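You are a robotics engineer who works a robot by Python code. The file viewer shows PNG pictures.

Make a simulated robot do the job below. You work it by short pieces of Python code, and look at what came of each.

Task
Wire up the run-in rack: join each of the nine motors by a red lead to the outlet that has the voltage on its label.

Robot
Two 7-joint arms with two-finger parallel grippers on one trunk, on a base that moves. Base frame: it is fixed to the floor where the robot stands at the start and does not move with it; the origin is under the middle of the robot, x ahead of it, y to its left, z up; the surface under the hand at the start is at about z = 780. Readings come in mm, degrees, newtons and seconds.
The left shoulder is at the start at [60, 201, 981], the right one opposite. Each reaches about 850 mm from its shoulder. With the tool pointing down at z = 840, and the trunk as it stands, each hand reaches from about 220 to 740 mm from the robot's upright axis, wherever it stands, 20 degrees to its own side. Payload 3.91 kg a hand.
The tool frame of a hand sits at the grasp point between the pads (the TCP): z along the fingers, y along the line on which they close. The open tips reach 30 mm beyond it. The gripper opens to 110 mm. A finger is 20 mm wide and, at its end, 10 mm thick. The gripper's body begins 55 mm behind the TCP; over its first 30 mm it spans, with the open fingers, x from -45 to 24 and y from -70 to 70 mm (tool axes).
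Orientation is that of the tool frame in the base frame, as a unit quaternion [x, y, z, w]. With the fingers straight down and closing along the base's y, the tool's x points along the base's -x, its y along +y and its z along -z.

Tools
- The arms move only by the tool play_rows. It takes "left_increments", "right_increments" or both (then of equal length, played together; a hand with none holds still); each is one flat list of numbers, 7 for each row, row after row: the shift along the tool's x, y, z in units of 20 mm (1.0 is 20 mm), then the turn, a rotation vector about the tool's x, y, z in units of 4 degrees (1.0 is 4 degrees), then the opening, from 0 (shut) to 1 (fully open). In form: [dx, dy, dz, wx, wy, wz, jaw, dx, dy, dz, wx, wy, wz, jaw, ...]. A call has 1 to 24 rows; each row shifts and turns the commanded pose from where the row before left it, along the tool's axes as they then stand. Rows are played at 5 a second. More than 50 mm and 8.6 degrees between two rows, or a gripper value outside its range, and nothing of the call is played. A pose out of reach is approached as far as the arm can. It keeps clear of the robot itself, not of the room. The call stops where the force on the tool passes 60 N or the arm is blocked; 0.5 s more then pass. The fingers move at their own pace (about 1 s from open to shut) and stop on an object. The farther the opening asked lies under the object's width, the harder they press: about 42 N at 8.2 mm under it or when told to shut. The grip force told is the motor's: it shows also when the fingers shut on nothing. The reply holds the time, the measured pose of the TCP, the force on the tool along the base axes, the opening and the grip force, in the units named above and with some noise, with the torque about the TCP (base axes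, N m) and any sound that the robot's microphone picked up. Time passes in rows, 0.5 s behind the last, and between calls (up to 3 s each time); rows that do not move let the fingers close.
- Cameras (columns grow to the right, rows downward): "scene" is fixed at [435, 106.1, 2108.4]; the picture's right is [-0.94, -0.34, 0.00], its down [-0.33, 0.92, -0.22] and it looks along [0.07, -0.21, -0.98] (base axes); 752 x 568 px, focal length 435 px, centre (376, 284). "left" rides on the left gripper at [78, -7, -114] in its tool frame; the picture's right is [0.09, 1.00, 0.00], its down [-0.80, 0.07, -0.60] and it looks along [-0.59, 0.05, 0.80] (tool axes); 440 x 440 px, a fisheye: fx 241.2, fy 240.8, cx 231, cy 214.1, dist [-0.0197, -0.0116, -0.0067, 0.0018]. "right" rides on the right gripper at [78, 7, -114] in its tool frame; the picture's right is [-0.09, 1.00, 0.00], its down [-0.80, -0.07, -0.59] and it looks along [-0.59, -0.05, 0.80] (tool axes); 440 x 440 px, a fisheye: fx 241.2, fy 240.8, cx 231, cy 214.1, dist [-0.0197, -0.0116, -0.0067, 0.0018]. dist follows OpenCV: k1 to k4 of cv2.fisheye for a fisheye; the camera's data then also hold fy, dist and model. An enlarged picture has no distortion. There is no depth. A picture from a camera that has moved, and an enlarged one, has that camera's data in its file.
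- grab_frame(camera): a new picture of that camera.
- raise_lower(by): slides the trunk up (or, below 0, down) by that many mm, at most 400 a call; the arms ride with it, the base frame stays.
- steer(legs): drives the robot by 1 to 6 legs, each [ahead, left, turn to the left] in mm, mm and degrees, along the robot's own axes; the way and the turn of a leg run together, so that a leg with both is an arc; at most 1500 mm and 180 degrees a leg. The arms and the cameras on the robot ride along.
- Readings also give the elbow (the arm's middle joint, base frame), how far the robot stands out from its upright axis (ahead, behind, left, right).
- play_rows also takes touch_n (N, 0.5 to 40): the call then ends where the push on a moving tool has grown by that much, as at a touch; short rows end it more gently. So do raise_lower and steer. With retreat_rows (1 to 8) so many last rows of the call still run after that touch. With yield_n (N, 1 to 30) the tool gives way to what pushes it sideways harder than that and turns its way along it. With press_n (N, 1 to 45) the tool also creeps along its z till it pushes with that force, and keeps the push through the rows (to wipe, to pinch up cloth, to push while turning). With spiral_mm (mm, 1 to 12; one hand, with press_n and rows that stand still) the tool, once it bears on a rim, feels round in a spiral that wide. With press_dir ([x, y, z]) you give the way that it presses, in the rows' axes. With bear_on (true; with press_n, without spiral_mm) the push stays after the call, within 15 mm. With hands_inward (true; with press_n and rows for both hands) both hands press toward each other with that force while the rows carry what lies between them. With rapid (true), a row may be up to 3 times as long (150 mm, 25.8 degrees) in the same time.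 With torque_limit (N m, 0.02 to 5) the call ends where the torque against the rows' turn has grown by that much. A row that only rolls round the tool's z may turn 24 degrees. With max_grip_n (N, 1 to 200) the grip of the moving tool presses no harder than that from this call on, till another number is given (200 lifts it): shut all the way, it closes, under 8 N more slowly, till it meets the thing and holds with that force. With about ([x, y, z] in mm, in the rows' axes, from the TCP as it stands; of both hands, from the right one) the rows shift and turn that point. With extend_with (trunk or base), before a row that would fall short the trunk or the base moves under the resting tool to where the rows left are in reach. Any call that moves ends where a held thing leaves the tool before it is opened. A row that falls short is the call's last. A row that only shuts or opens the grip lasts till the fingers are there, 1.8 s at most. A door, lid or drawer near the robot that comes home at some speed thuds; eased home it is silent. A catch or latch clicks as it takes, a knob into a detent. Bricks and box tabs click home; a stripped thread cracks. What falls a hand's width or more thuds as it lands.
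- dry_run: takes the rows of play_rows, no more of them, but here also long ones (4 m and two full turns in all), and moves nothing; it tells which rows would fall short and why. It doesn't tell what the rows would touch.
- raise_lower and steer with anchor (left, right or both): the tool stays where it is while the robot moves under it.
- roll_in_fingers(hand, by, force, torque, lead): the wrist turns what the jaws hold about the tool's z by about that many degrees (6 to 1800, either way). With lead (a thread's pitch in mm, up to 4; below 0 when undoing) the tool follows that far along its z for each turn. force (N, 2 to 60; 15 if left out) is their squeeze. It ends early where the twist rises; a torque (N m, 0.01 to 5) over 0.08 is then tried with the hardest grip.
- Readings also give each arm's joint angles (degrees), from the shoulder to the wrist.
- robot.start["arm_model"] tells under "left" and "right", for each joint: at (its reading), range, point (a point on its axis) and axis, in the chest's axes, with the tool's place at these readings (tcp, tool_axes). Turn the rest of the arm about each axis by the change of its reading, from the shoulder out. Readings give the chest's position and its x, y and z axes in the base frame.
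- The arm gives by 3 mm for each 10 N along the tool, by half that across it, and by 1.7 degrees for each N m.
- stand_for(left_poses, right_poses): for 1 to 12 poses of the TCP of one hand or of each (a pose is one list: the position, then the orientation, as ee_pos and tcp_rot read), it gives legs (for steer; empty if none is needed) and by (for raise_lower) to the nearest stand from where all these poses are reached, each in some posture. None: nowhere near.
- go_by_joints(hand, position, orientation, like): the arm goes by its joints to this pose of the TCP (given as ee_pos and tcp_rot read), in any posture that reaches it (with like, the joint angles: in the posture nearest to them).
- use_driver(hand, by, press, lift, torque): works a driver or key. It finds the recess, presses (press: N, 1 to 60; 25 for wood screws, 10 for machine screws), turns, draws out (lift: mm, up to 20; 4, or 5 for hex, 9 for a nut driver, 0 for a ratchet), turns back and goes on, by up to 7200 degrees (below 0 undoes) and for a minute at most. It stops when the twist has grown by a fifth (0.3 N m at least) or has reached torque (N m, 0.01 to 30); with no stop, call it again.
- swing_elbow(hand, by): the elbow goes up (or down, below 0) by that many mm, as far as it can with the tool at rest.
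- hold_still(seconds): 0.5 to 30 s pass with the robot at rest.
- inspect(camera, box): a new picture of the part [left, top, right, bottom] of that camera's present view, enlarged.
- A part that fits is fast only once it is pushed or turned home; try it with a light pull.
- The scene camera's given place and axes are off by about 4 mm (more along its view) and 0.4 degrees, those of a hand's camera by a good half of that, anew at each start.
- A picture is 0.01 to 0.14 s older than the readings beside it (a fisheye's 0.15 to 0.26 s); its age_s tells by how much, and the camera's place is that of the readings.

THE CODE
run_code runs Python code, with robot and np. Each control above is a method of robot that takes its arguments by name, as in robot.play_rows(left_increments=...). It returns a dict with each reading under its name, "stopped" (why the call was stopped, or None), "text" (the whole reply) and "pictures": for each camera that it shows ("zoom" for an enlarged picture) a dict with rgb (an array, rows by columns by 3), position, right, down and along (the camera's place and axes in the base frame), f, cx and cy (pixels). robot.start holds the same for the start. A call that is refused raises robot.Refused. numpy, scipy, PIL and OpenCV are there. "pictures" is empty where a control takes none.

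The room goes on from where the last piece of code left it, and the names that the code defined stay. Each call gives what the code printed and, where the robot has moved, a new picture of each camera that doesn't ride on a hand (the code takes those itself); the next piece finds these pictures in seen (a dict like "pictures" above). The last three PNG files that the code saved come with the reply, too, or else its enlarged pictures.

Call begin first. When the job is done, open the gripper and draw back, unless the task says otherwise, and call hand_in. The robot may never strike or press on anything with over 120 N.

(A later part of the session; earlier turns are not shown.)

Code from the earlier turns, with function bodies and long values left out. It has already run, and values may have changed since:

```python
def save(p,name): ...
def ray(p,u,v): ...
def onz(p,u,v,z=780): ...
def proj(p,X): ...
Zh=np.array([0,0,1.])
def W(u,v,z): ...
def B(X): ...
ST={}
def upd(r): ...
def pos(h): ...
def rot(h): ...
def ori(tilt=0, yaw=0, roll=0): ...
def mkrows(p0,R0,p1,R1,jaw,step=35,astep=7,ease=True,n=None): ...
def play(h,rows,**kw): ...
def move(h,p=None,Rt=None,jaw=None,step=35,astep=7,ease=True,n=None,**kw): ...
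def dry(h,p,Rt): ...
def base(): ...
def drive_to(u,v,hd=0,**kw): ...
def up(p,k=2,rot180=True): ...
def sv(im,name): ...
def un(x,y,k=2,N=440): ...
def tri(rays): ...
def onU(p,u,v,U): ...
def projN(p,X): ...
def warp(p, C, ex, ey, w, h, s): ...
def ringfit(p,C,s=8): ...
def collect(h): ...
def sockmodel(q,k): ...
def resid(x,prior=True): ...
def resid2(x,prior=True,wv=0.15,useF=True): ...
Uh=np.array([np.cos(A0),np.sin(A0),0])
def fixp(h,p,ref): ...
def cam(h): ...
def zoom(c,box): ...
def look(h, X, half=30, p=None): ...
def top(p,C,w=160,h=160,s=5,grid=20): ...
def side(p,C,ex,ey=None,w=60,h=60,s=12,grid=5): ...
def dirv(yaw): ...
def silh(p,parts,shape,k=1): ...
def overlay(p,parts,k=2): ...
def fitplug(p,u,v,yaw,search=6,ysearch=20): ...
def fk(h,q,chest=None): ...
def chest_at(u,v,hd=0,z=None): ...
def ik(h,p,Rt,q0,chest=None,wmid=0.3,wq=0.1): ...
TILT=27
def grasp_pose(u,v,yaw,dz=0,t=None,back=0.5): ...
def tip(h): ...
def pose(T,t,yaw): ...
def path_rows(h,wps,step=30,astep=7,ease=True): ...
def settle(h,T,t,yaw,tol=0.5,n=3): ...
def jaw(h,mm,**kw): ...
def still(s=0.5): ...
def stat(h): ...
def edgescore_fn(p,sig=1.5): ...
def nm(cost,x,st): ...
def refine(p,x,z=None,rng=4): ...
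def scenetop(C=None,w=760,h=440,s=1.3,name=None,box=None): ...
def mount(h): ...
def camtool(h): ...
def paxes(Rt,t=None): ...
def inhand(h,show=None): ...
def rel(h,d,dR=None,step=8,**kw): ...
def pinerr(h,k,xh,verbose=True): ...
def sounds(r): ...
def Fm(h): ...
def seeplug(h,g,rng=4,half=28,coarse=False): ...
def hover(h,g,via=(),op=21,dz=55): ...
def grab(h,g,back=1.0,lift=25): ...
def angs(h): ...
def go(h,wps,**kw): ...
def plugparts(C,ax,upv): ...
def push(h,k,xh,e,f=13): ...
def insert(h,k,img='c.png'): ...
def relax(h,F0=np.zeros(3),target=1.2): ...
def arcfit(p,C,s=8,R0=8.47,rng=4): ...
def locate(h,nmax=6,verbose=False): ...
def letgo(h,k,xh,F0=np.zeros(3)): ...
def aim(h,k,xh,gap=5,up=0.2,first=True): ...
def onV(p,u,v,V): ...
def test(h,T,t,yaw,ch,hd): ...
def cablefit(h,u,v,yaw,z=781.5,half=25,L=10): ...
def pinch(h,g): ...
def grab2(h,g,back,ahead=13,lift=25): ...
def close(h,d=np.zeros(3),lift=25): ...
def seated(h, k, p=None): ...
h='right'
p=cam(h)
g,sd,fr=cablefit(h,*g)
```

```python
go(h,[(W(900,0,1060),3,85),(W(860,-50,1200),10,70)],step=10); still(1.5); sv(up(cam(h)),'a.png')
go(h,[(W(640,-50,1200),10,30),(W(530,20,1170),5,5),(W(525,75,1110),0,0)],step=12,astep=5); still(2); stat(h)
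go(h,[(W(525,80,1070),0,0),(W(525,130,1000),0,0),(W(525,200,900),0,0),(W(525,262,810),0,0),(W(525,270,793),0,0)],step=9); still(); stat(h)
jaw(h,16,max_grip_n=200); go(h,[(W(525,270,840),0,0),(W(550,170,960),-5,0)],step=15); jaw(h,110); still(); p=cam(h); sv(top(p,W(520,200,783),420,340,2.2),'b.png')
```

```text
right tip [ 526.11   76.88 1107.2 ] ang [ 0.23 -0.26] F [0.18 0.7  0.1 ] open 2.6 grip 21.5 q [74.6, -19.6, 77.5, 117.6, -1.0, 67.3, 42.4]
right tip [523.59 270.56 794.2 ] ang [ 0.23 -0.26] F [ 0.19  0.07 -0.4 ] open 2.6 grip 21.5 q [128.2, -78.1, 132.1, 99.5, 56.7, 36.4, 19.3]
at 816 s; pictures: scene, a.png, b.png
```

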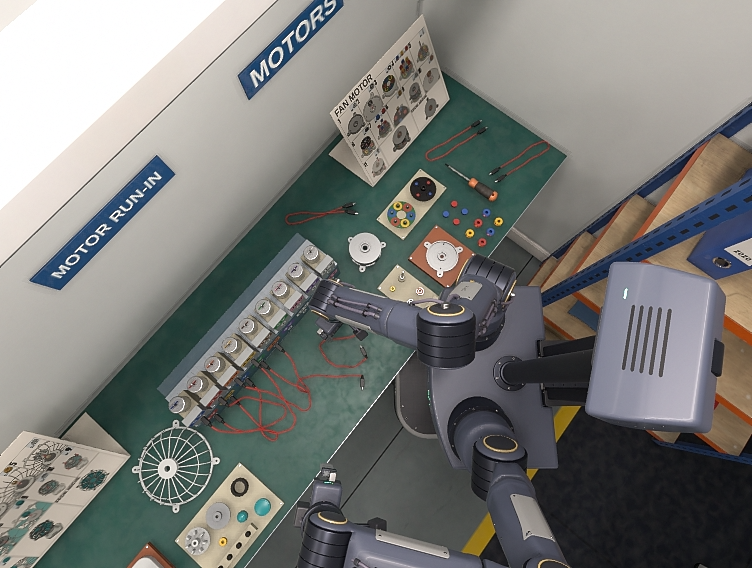

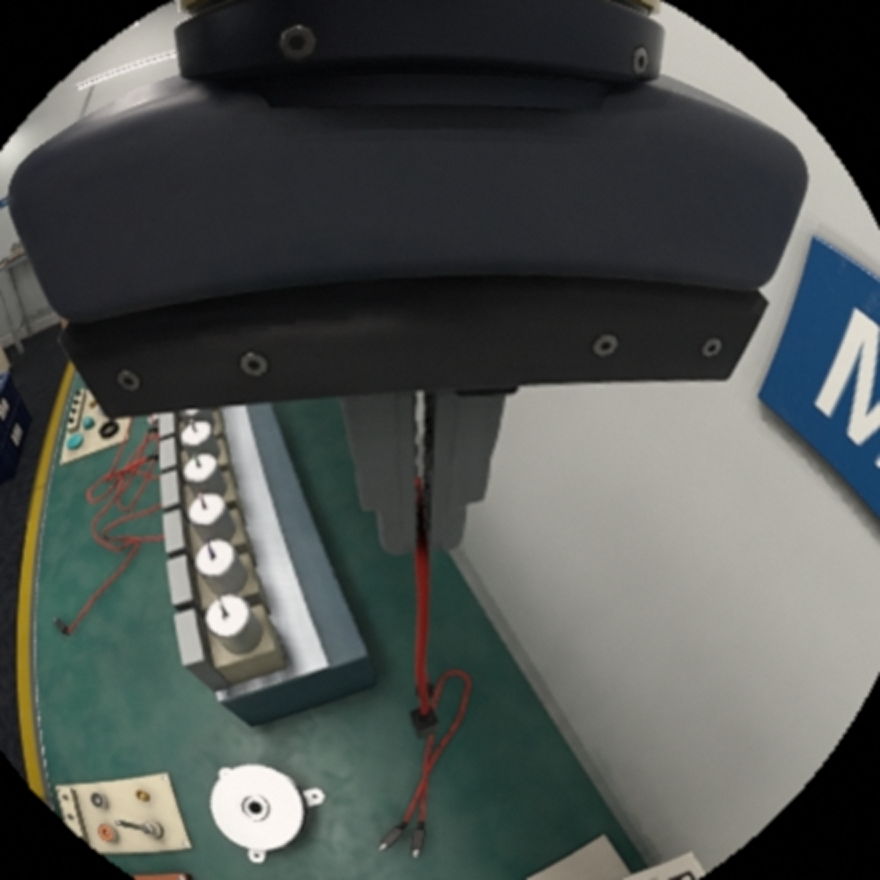

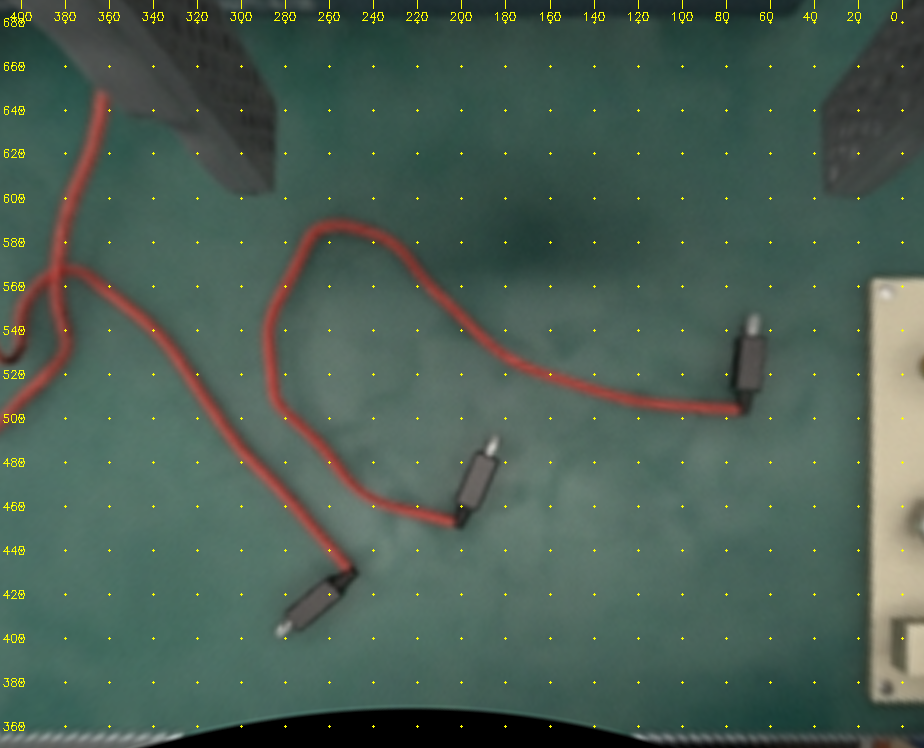

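```python
g5,sc=seeplug('right',[471,194,-23],coarse=True); print(g5,sc); print(seeplug('right',[525,69,-7],coarse=True))
go('right',[(W(620,60,1130),5,10)]); stat('right')
P,Rt=pose(W(660,-40,1160),5,20); q,e=ik('right',P,Rt,np.array([0,30,0,90,-20,70,40.])); print(q,e)
r=upd(robot.go_by_joints(hand='right',position=[float(v) for v in P],orientation=[float(v) for v in Rt.as_quat()],like=[float(v) for v in q])); print(r['stopped']); stat('right'); print(ST['chest position'])
h='left'
g=hover(h,g5,via=[(W(420,330,1050),15,0),(W(460,220,920),TILT,-20)]); sv(seeplug.im,'b.png'); print(B(ST['left_elbow']))
```

```text
[472.3  193.61 -22.15] 0.957217139677847
(array([524.83,  71.37,  -5.02]), np.float64(0.9454400975823102))
right tip [ 619.1    57.75 1131.73] ang [ 5.27 10.15] F [-0.28 -0.1  -0.2 ] open 110.0 grip 0.1 q [100.1, -33.4, 76.4, 106.6, 14.7, 68.3, 2.7]
[ 15.06  -5.66   1.81 100.71 -20.36  75.8    9.12] 8.619713324402409e-05
None
right tip [ 661.02  -40.11 1160.41] ang [ 4.82 20.02] F [-0.6 -0.1  0.9] open 110.0 grip 0.0 q [14.5, -6.0, 1.3, 100.9, -20.2, 76.1, 9.0]
[154.7, -28.9, 1125.0]
hover fit [471.78 196.08 -22.8 ] 0.82
left tip [472.62 192.62 841.54] ang [ 26.86 -22.12] F [-0.35  0.41  0.6 ] open 21.2 grip 0.0 q [-50.3, 60.8, -21.3, 123.2, -43.4, -19.8, 20.5]
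[ 317.68  217.35 1358.3 ]
at 827 s; pictures: scene, b.png
```

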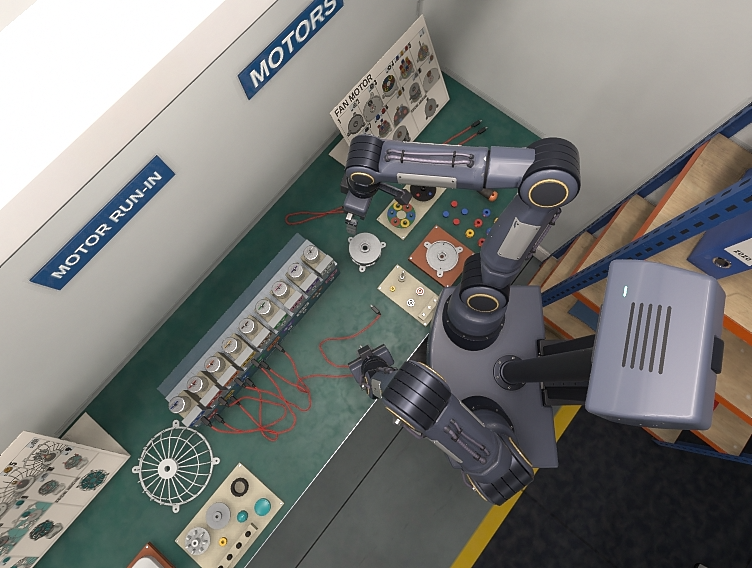

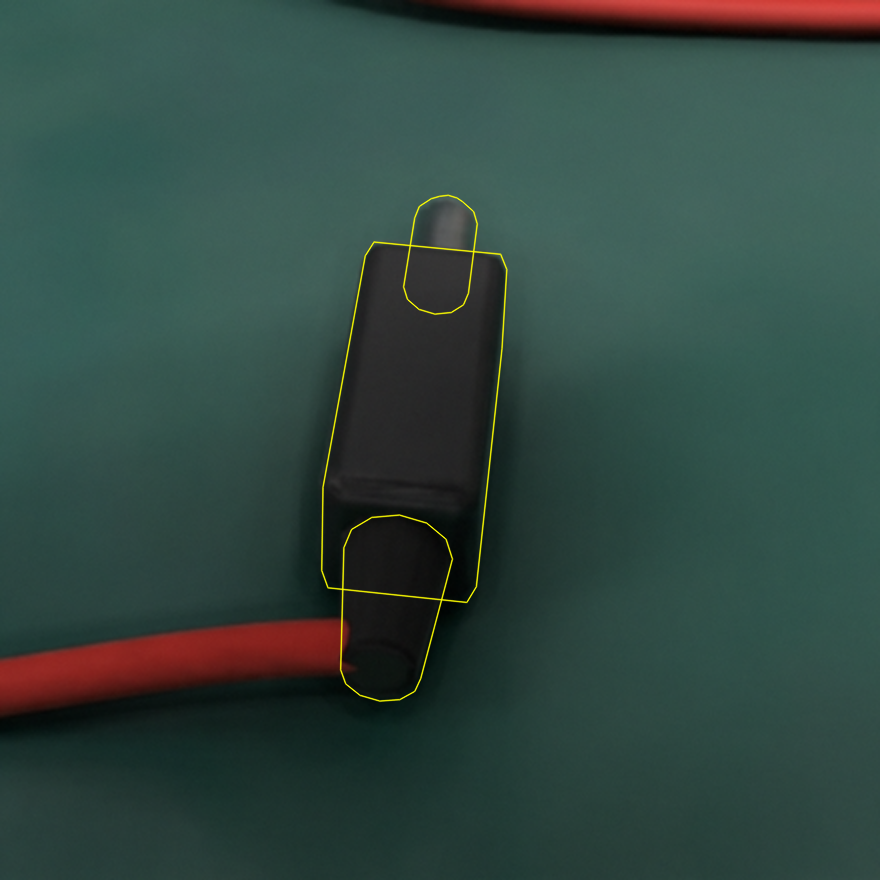

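```python
xh=grab(h,g,back=1.5,lift=25); sv(inhand.im,'b.png')
if xh is not None:
    go(h,[(W(490,220,930),TILT,-15),(W(570,260,940),TILT,0),(W(632,278,850),TILT,0)],step=12,astep=4); still(); stat(h)
    sv(up(cam(h)),'a.png'); print(inhand(h,'c.png'))
```

```text
low fit [472.18 195.68 -22.81] 0.85 [ 0.45 -0.    0.  ]
STOPPED: stopped in row 8 (left hand): the force on the tool changed by as much as was asked; the commanded pose now lies on the row's line, as far along as the tool got
left tip [471.15 197.48 783.95] ang [ 26.93 -22.68] F [ 0.01 -0.63  1.5 ] open 21.5 grip 0.2 q [-50.8, 73.3, -24.7, 119.8, -38.0, -29.5, 17.2]
 down fit [474.71 192.88 -22.76] 0.92 [ 3.08 -1.94  0.  ] 785.9927169390501
left tip [472.88 196.86 784.85] ang [ 27.36 -22.64] F [ 0.38 -0.18 -0.2 ] open 10.8 grip 42.2 q [-50.4, 73.2, -24.4, 119.5, -38.2, -29.5, 17.3]
 in hand [-0.18  0.6 ] 0.89
left tip [631.94 277.28 847.78] ang [26.62 -0.07] F [ 0.8  -0.78  0.1 ] open 10.8 grip 42.0 q [-30.5, 66.0, -3.5, 89.5, -47.5, 11.5, 31.7]
(array([-0.3 ,  0.57]), np.float64(0.8267400245896688))
at 845 s; pictures: scene, b.png, a.png, c.png
```

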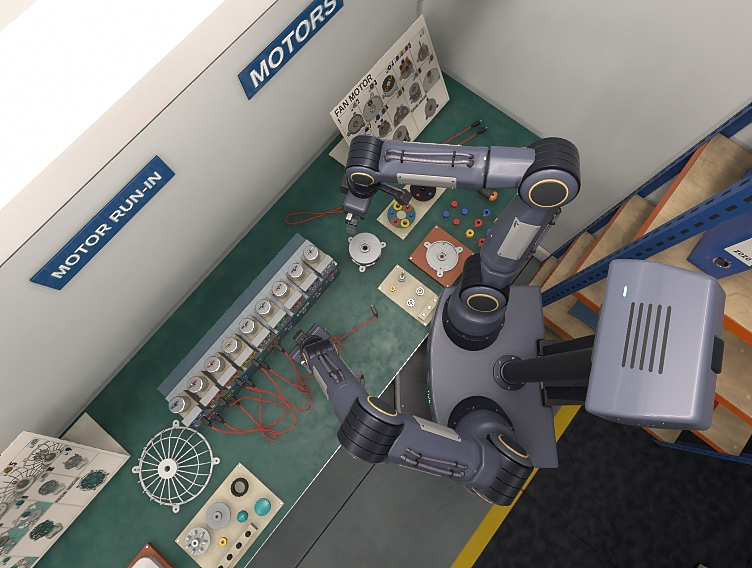

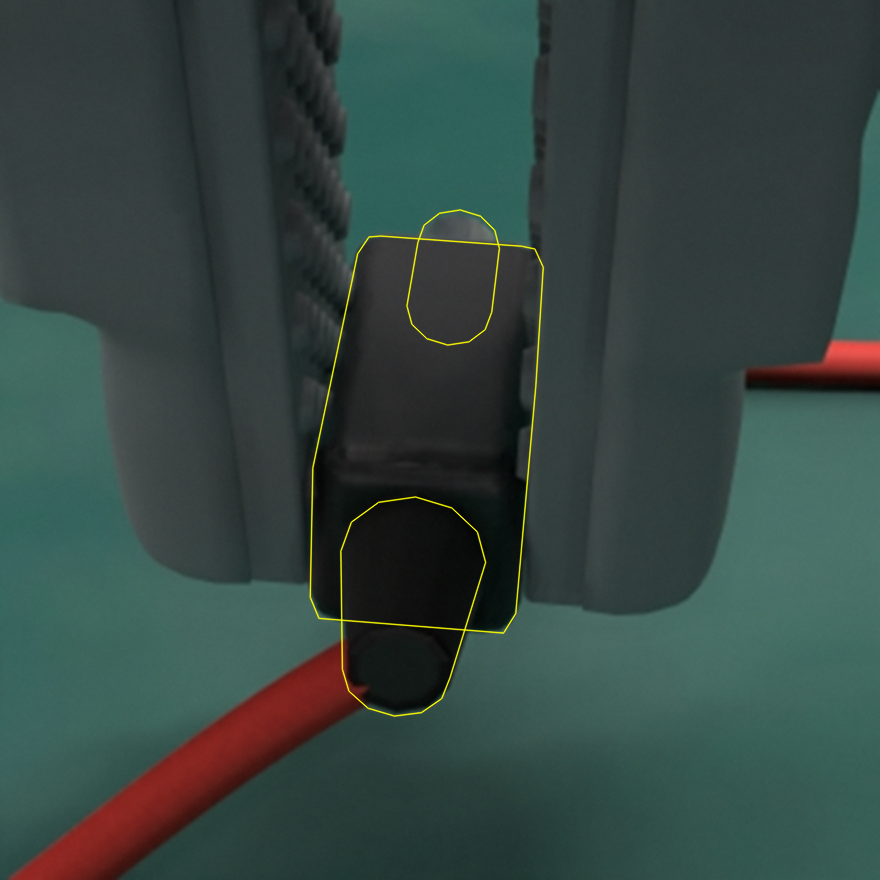

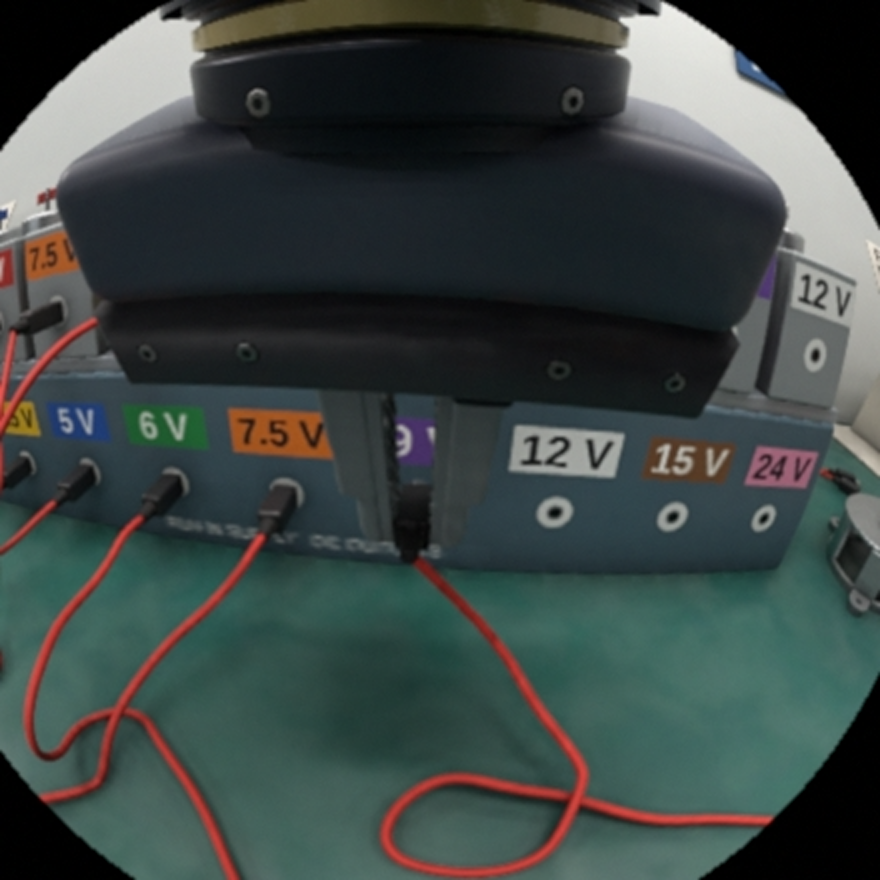

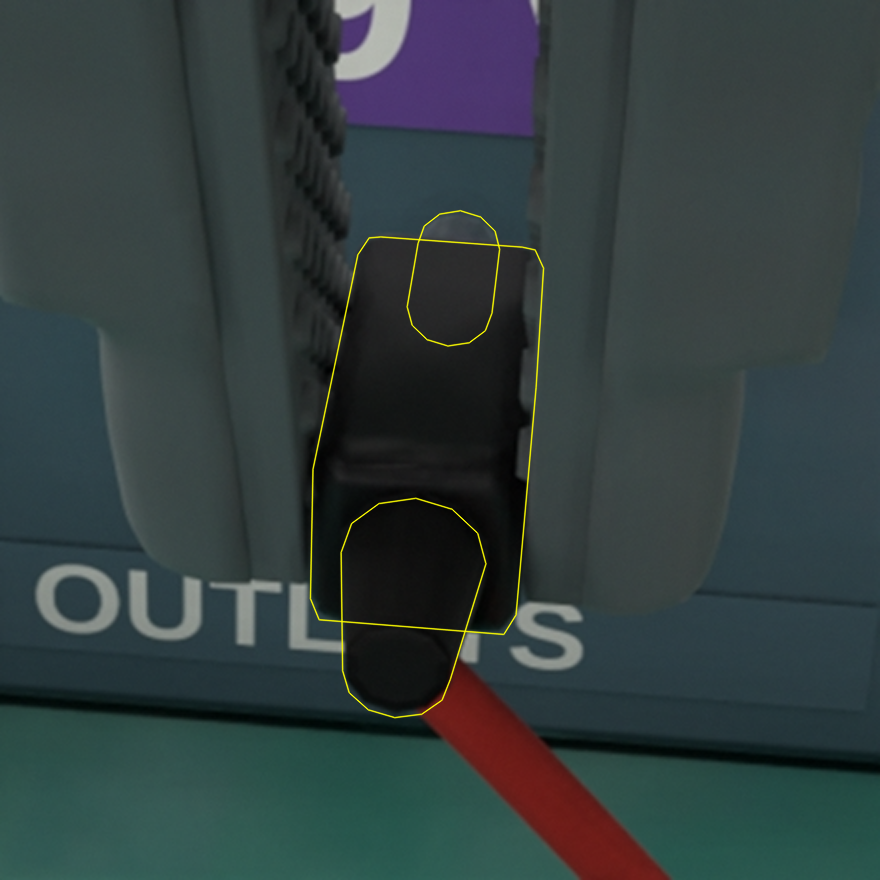

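```python
ok=insert(h,'o5')
if ok:
    go(h,[(W(590,290,950),20,0),(W(520,230,980),0,0)],jaw=1); still(); p=cam(h); sv(top(p,W(520,200,783),420,340,2.2),'a.png')
    go(h,[(W(430,350,1100),10,10),(W(330,480,1200),10,30)])
    go('right',[(W(800,-90,960),0,20)],jaw=1); still(); p=cam('right'); sv(top(p,W(830,-80,783),320,260,2.6),'b.png')
```

```text
in hand [-0.31  0.57] 0.83
  aim [-6.48  0.28  1.25] 6 0.14
  aim [-6.61  0.36  0.39] 6 0.18
left tip [654.41 278.49 819.39] ang [27.1  -0.09] F [0.32 0.   0.7 ] open 10.8 grip 41.7 q [-29.1, 72.1, -3.0, 82.9, -47.4, 11.3, 30.7]
STOPPED: stopped in row 23 (left hand): the force on the tool changed by as much as was asked; the commanded pose now lies on the row's line, as far along as the tool got
  push ['heard: snap'] F [-4.2   1.03 -0.42] pin [ 9.7  -0.01 -0.21]
  pull [ 2.03  1.55 -4.31] pin [ 9.73 -0.01 -0.17]
at 871 s; pictures: scene, c.png, a.png, b.png
```

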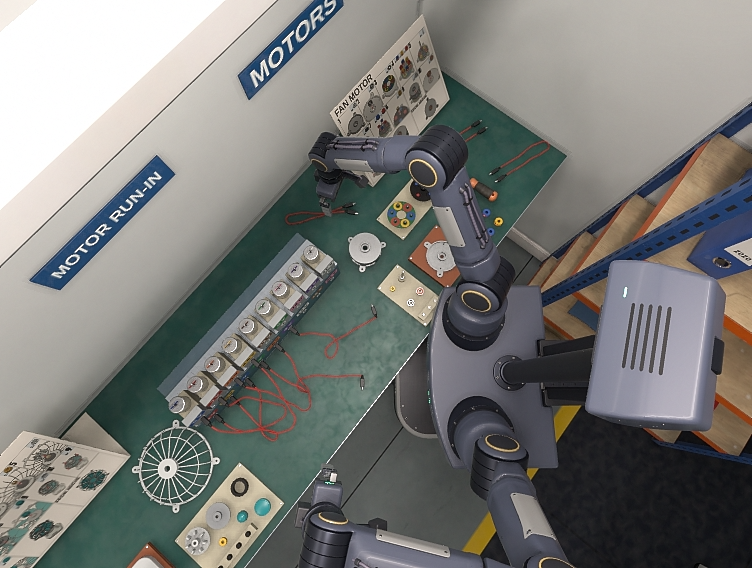

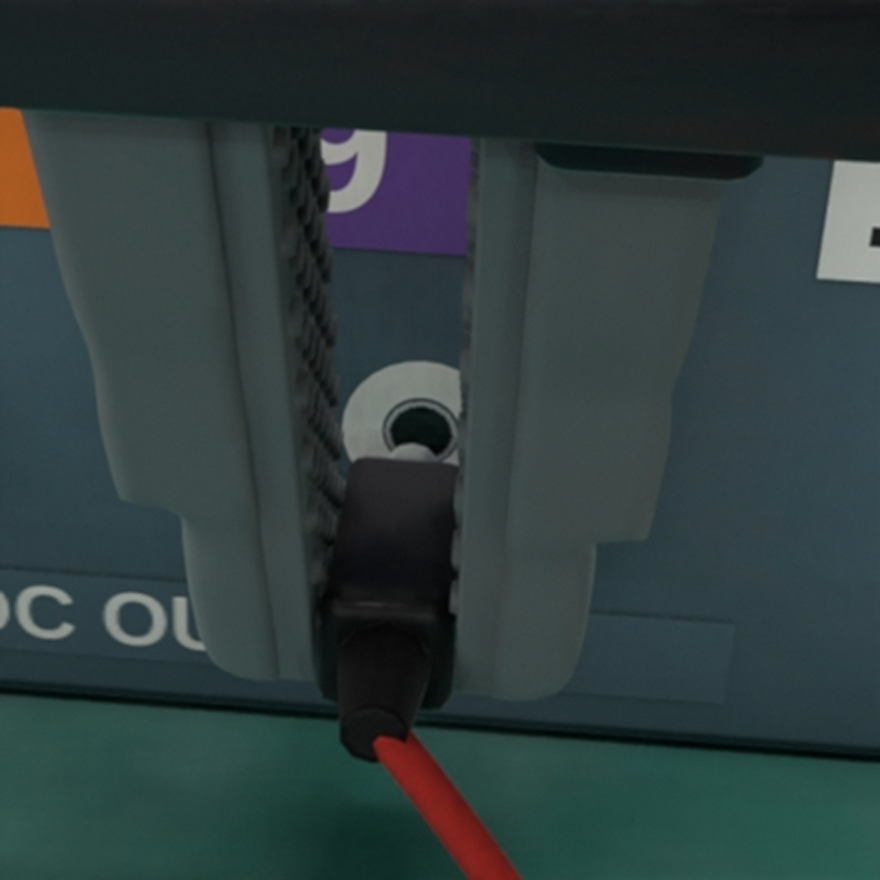

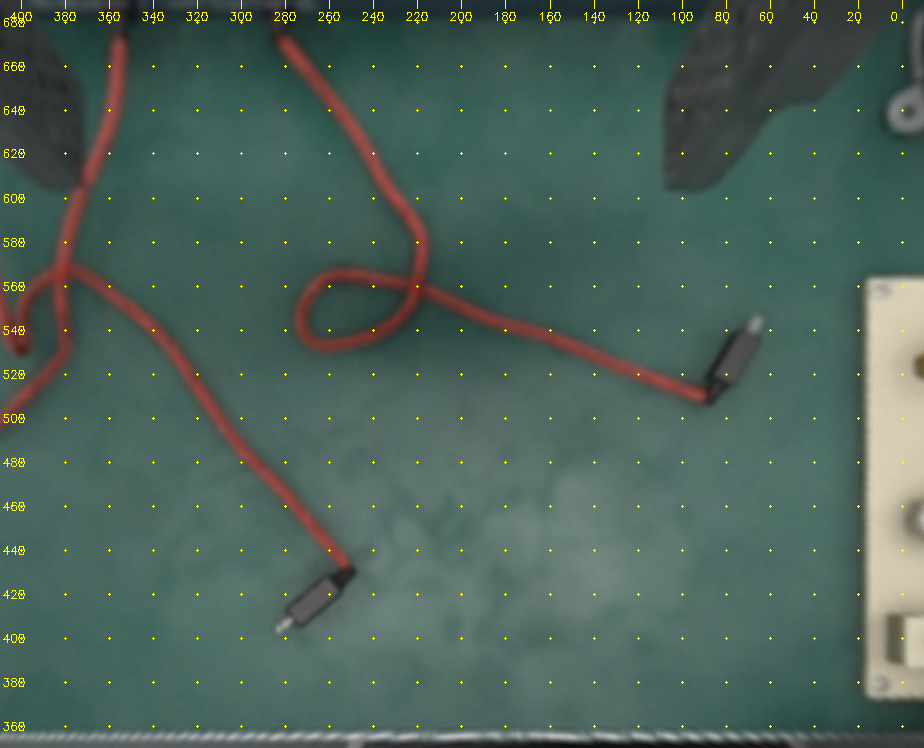

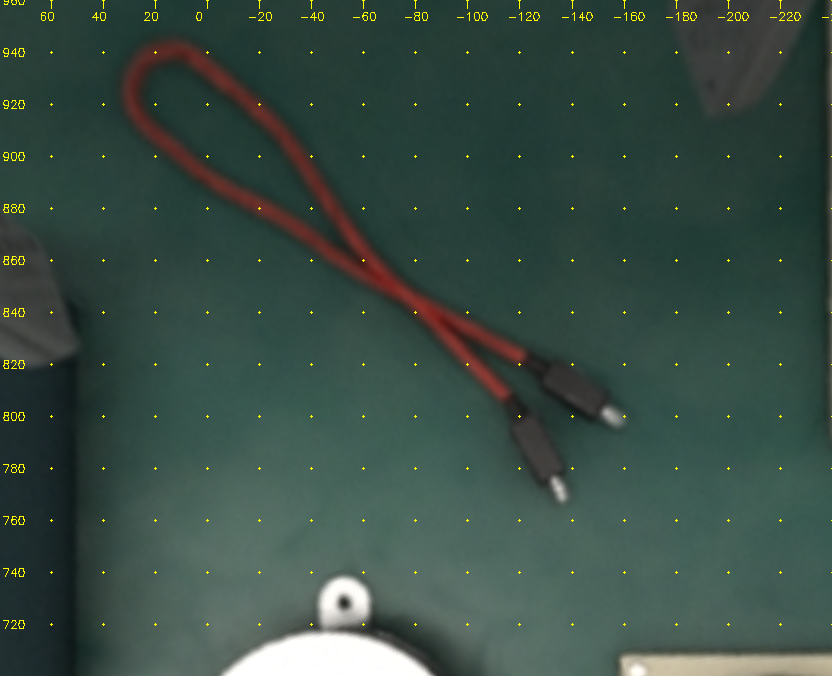

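```python
h='right'
x,sc=seeplug(h,[810,-141,-122],coarse=True); print(x,sc)
P,Rt=pose(W(x[0],x[1],786),TILT,x[2]); print(ik(h,P,Rt,np.array([30,60,-15,60,-30,60,140.])))
g=hover(h,x,via=[(W(810,-110,920),5,-50)],op=18); sv(seeplug.im,'a.png'); print(B(ST['right_elbow']))
o=grab2(h,g,2.5,ahead=16); sv(seeplug.im,'b.png')
```

```text
[ 809.52 -139.96 -122.96] 0.9097850365548319
(array([ 21.1 ,  66.08, -33.79,  62.93,  -7.85,  60.79, 133.81]), np.float64(0.008631284910620898))
hover fit [ 808.32 -141.49 -123.15] 0.75
right tip [ 807.88 -139.76  839.29] ang [  27.52 -122.95] F [-0.1   0.28 -0.8 ] open 18.1 grip 0.1 q [12.1, 63.9, -49.4, 66.7, 5.7, 64.1, 124.1]
[ 628.35   10.7  1243.1 ]
 low fit [ 810.13 -138.51 -123.65] 0.79 [0.11 2.59 0.  ]
STOPPED: stopped in row 10 (right hand): the force on the tool changed by as much as was asked; the commanded pose now lies on the row's line, as far along as the tool got
right tip [ 798.8  -152.1   785.65] ang [  26.9 -123. ] F [-0.43 -0.89 -0.7 ] open 18.1 grip 0.0 q [15.8, 69.0, -47.7, 66.5, 7.3, 58.1, 124.2]
 down fit [ 810.16 -138.23 -123.67] 0.89 [-0.06  0.36  0.  ] 785.6572406608831
at 887 s; pictures: scene, a.png, b.png
```

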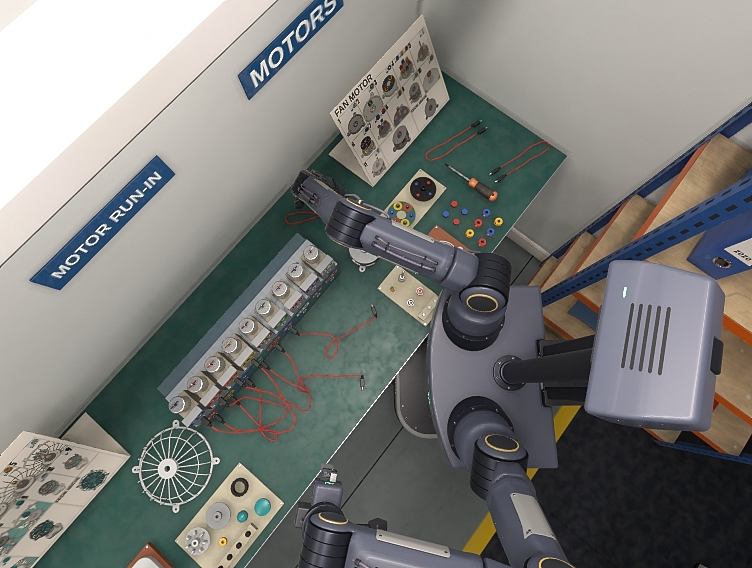

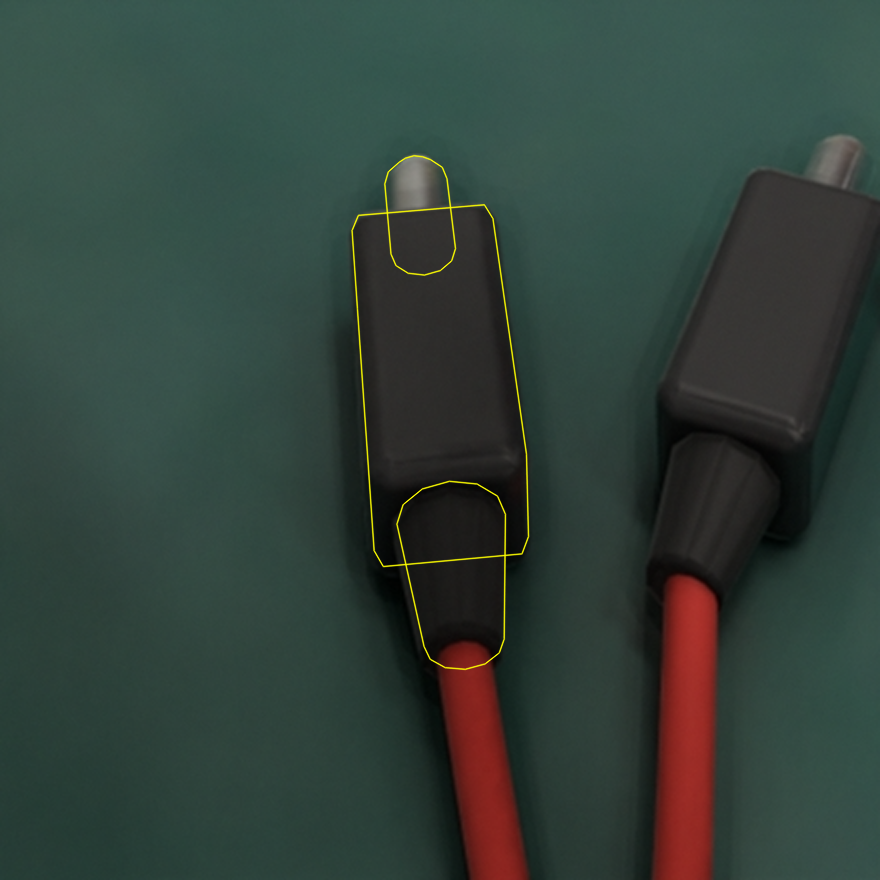

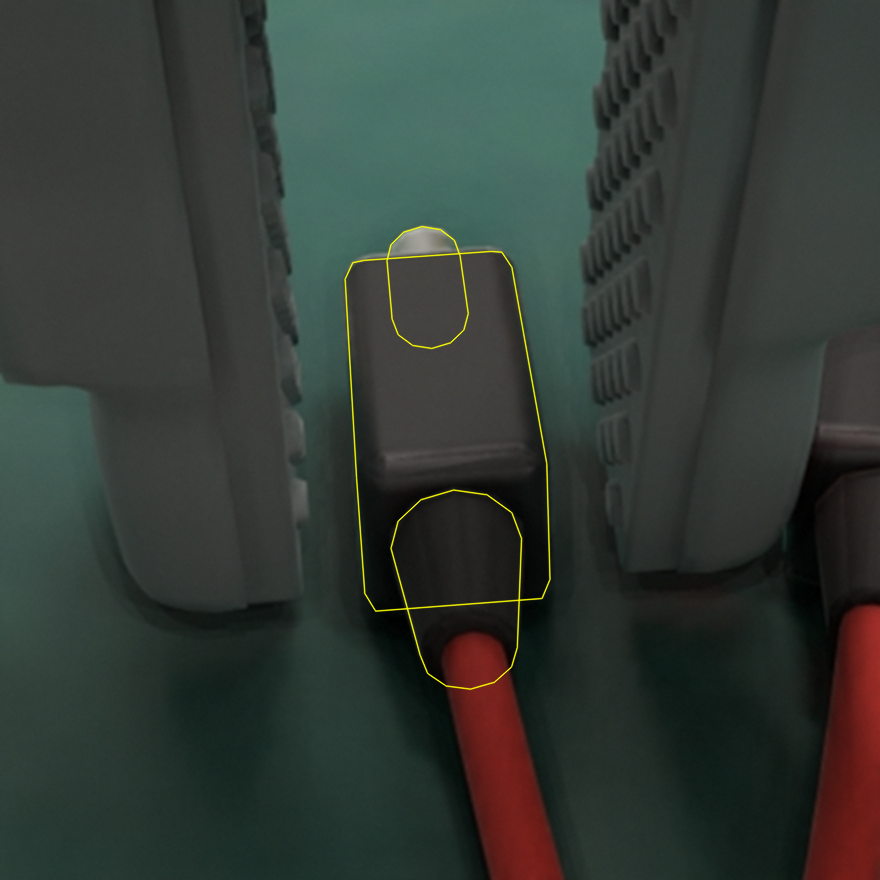

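```python
r=rel(h,-5*Zh,step=0.8,touch_n=2); still(); stat(h); rel(h,0.2*Zh)
xh=close(h); sv(inhand.im,'b.png')
if xh is not None:
    go(h,[(W(820,-110,920),20,-110),(W(810,-100,1080),15,-70),(W(800,-90,1200),20,-30),(W(790,-80,1290),TILT,0)],step=12,astep=5); still(2); stat(h)
    sv(up(cam(h)),'a.png'); print(inhand(h),ST['chest position'])
```

```text
STOPPED: stopped in row 4 (right hand): the force on the tool changed by as much as was asked; the commanded pose now lies on the row's line, as far along as the tool got
right tip [ 810.21 -136.82  785.17] ang [  26.98 -123.14] F [-0.48  0.15  0.7 ] open 18.1 grip 0.1 q [15.5, 70.4, -47.5, 62.8, 7.6, 60.8, 125.6]
right tip [ 809.73 -136.36  785.37] ang [  26.98 -123.14] F [-0.09 -0.35  0.9 ] open 10.6 grip 41.9 q [15.5, 70.4, -47.5, 62.9, 7.6, 60.9, 125.6]
 in hand [ 0.8  -0.27] 0.85
right tip [ 787.39  -82.33 1289.49] ang [27.1  -0.09] F [ 0.1  -0.28 -0.1 ] open 10.6 grip 42.2 q [-23.2, -3.0, -35.9, 76.0, -31.7, 75.7, 22.2]
(array([ 0.6 , -0.25]), np.float64(0.8639745885968872)) [154.9, -30.1, 1125.7]
at 904 s; pictures: scene, b.png, a.png
```

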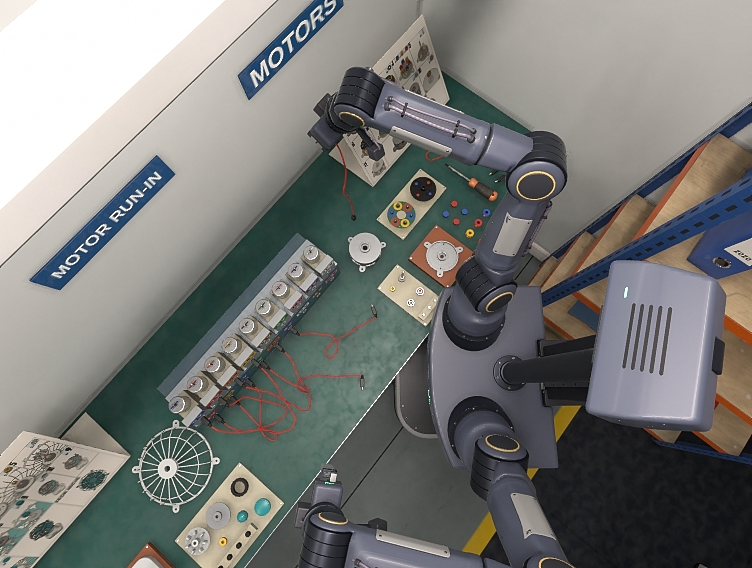

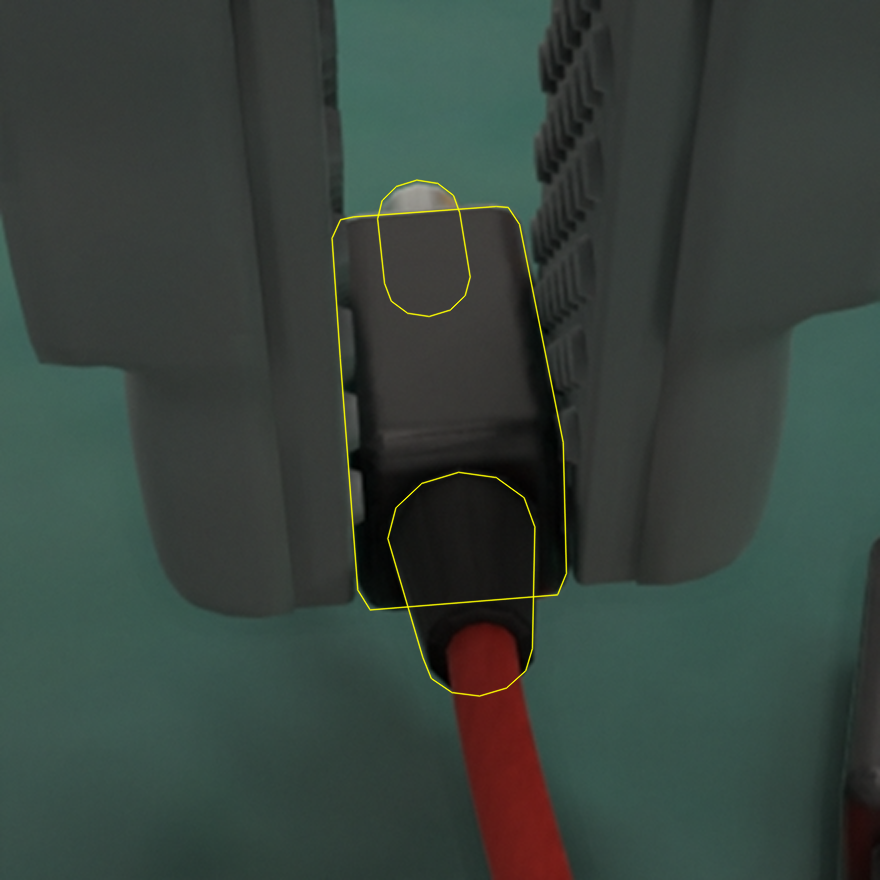

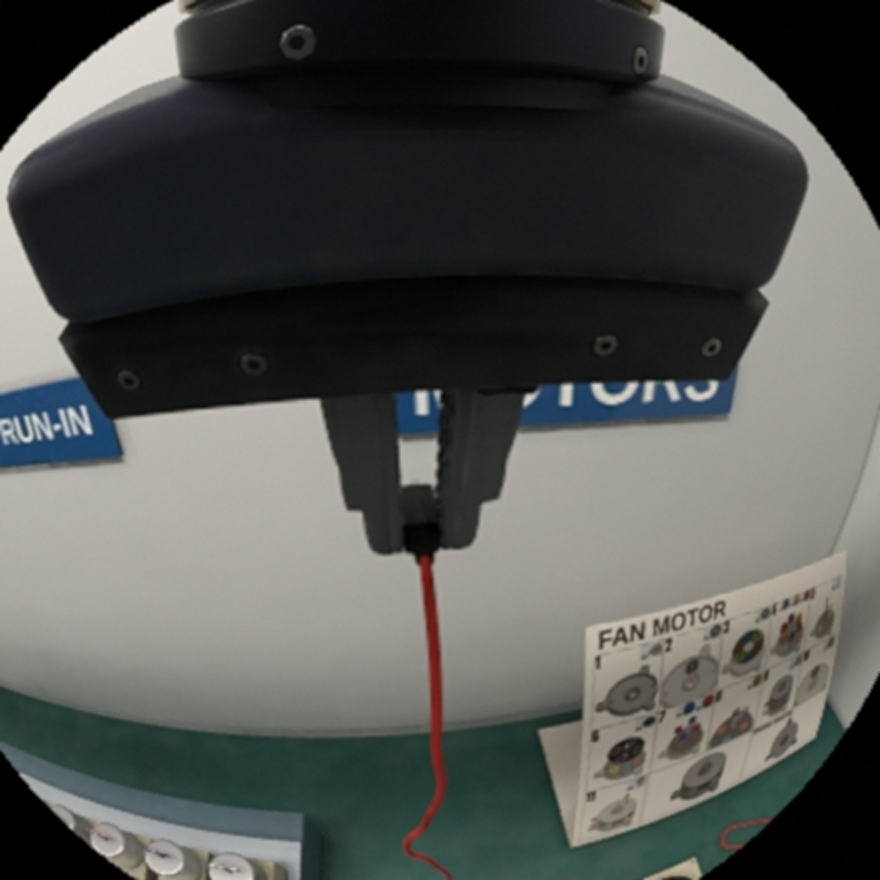

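```python
go(h,[(W(680,-50,1290),TILT,0),(W(610,60,1290),TILT,0),(W(580,150,1280),TILT,0)],step=10); still(); stat(h)
x,y,hd=ST['robot x, y, heading']; T=W(60,130,0); d=T[:2]-[x,y]; a=np.radians(hd)
r=upd(robot.steer(legs=[[float(d[0]*np.cos(a)+d[1]*np.sin(a)),float(-d[0]*np.sin(a)+d[1]*np.cos(a)),0],[0,0,-40]],anchor='right')); print(r['stopped'],base()); stat(h)
drive_to(0,260,0,anchor='right'); stat(h); stat('left'); print(ST['stands out'])
```

```text
right tip [ 578.47  150.24 1278.69] ang [27.1  -0.09] F [0.82 0.39 0.2 ] open 10.6 grip 42.3 q [-35.4, 5.0, 4.0, 90.1, -42.4, 91.6, 76.7]
None [ 53.71 130.31  -0.18]
right tip [ 579.93  150.29 1280.8 ] ang [27.13 -0.01] F [ 0.26 -0.75 -0.6 ] open 10.6 grip 41.7 q [-41.8, 30.8, 2.6, 63.7, -34.4, 79.6, 43.4]
base [  2.08 260.03  -0.18] None
right tip [ 583.05  148.68 1280.9 ] ang [27.11  0.02] F [ 0.42 -0.59 -0.3 ] open 10.6 grip 42.3 q [-27.0, 25.6, 0.6, 63.2, -30.0, 75.7, 26.0]
left tip [ 432.59  498.54 1200.84] ang [  9.82 -10.08] F [ 0.51 -0.25 -0.6 ] open 110.0 grip 0.0 q [-5.5, 3.6, 6.0, 92.7, -20.7, 78.2, 3.1]
[585.0, 287.0, 384.0, 319.0]
at 926 s; pictures: scene
```

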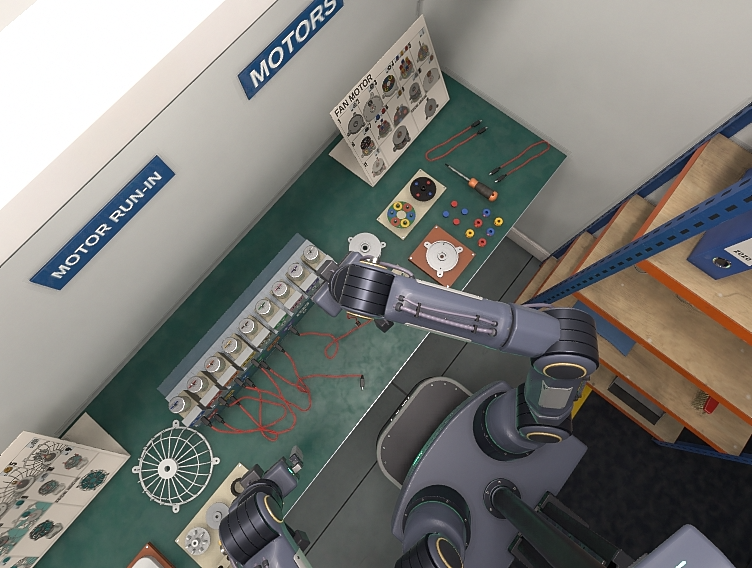

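```python
go('left',[(W(450,480,1020),55,-80)]); stat('left')
go(h,[(W(465,150,1245),TILT,0)],step=7); still(3); p=cam('left'); sv(up(p),'a.png'); z=look('left',W(420,150,850),90,p); sv(side(z,W(420,150,850),-Uh,w=180,h=180,s=4.5,grid=20),'b.png')
```

```text
left tip [ 447.87  480.05 1019.93] ang [ 55.1  -80.04] F [-0.53 -0.61  0.5 ] open 110.0 grip 0.0 q [24.3, 27.4, -5.1, 103.0, 40.5, 66.3, -133.0]
at 937 s; pictures: scene, a.png, b.png
```

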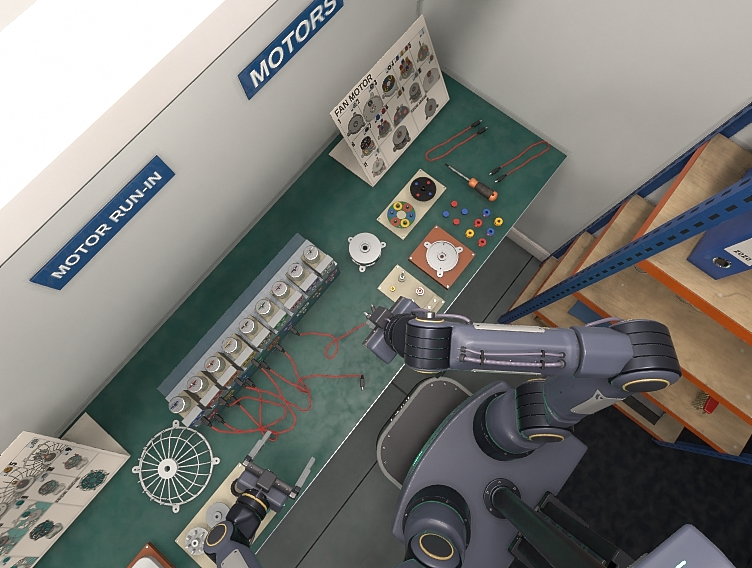

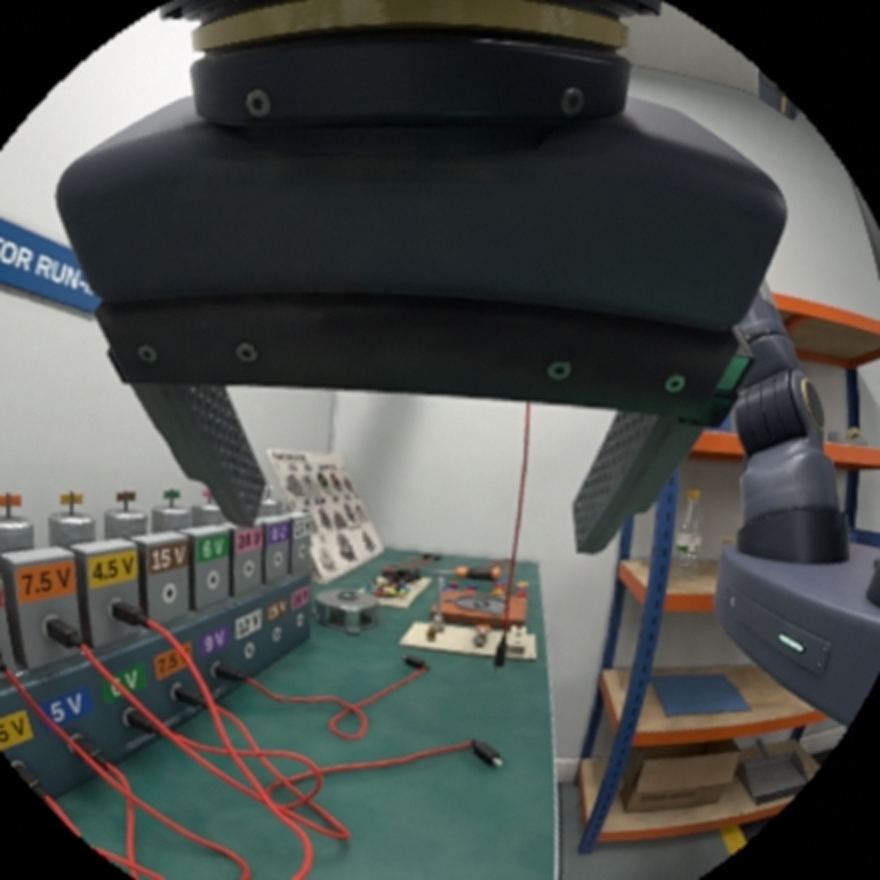

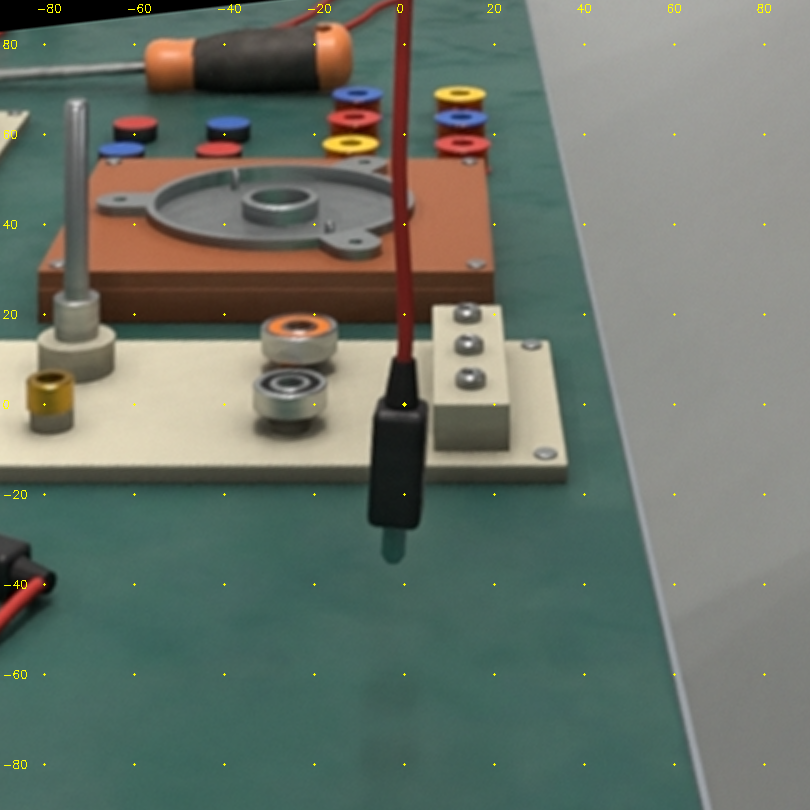

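```python
go(h,[(W(468,150,1210),TILT,0),(W(510,160,1175),TILT,0),(W(560,175,1090),TILT,0),(W(600,200,960),TILT,0),(W(632,214,850),TILT,0)],step=10); still(); stat(h)
sv(up(cam('left')),'a.png')
ok=insert(h,'o6')
if ok:
    go(h,[(W(590,200,950),20,0),(W(530,190,980),-5,0)],jaw=1); still(); p=cam(h); sv(top(p,W(520,200,783),420,340,2.2),'b.png')
```

```text
right tip [635.17 214.61 849.15] ang [27.32 -0.08] F [0.32 0.   0.2 ] open 10.6 grip 42.1 q [-25.0, 65.5, -15.5, 82.6, -46.3, 17.3, 58.7]
 in hand [ 0.75 -0.29] 0.88
  aim [-5.77 -0.3   0.98] 3 0.53
  aim [-5.29 -0.89  0.75] 3 0.38
  aim [-5.3  -0.87  0.73] 3 0.39
  aim [-5.3  -0.86  0.73] 3 0.39
  aim [-5.55  0.18 -0.11] 4 0.39
right tip [653.85 214.24 819.18] ang [27.03 -0.05] F [0.75 0.26 0.  ] open 10.6 grip 41.8 q [-22.2, 71.2, -14.4, 76.0, -45.8, 18.1, 56.9]
STOPPED: stopped in row 21 (right hand): the force on the tool changed by as much as was asked; the commanded pose now lies on the row's line, as far along as the tool got
  push ['heard: snap'] F [-2.12 -0.27  2.06] pin [9.42 0.05 0.  ]
  pull [1.88 1.47 1.77] pin [9.42 0.08 0.02]
at 970 s; pictures: scene, a.png, c.png, b.png
```

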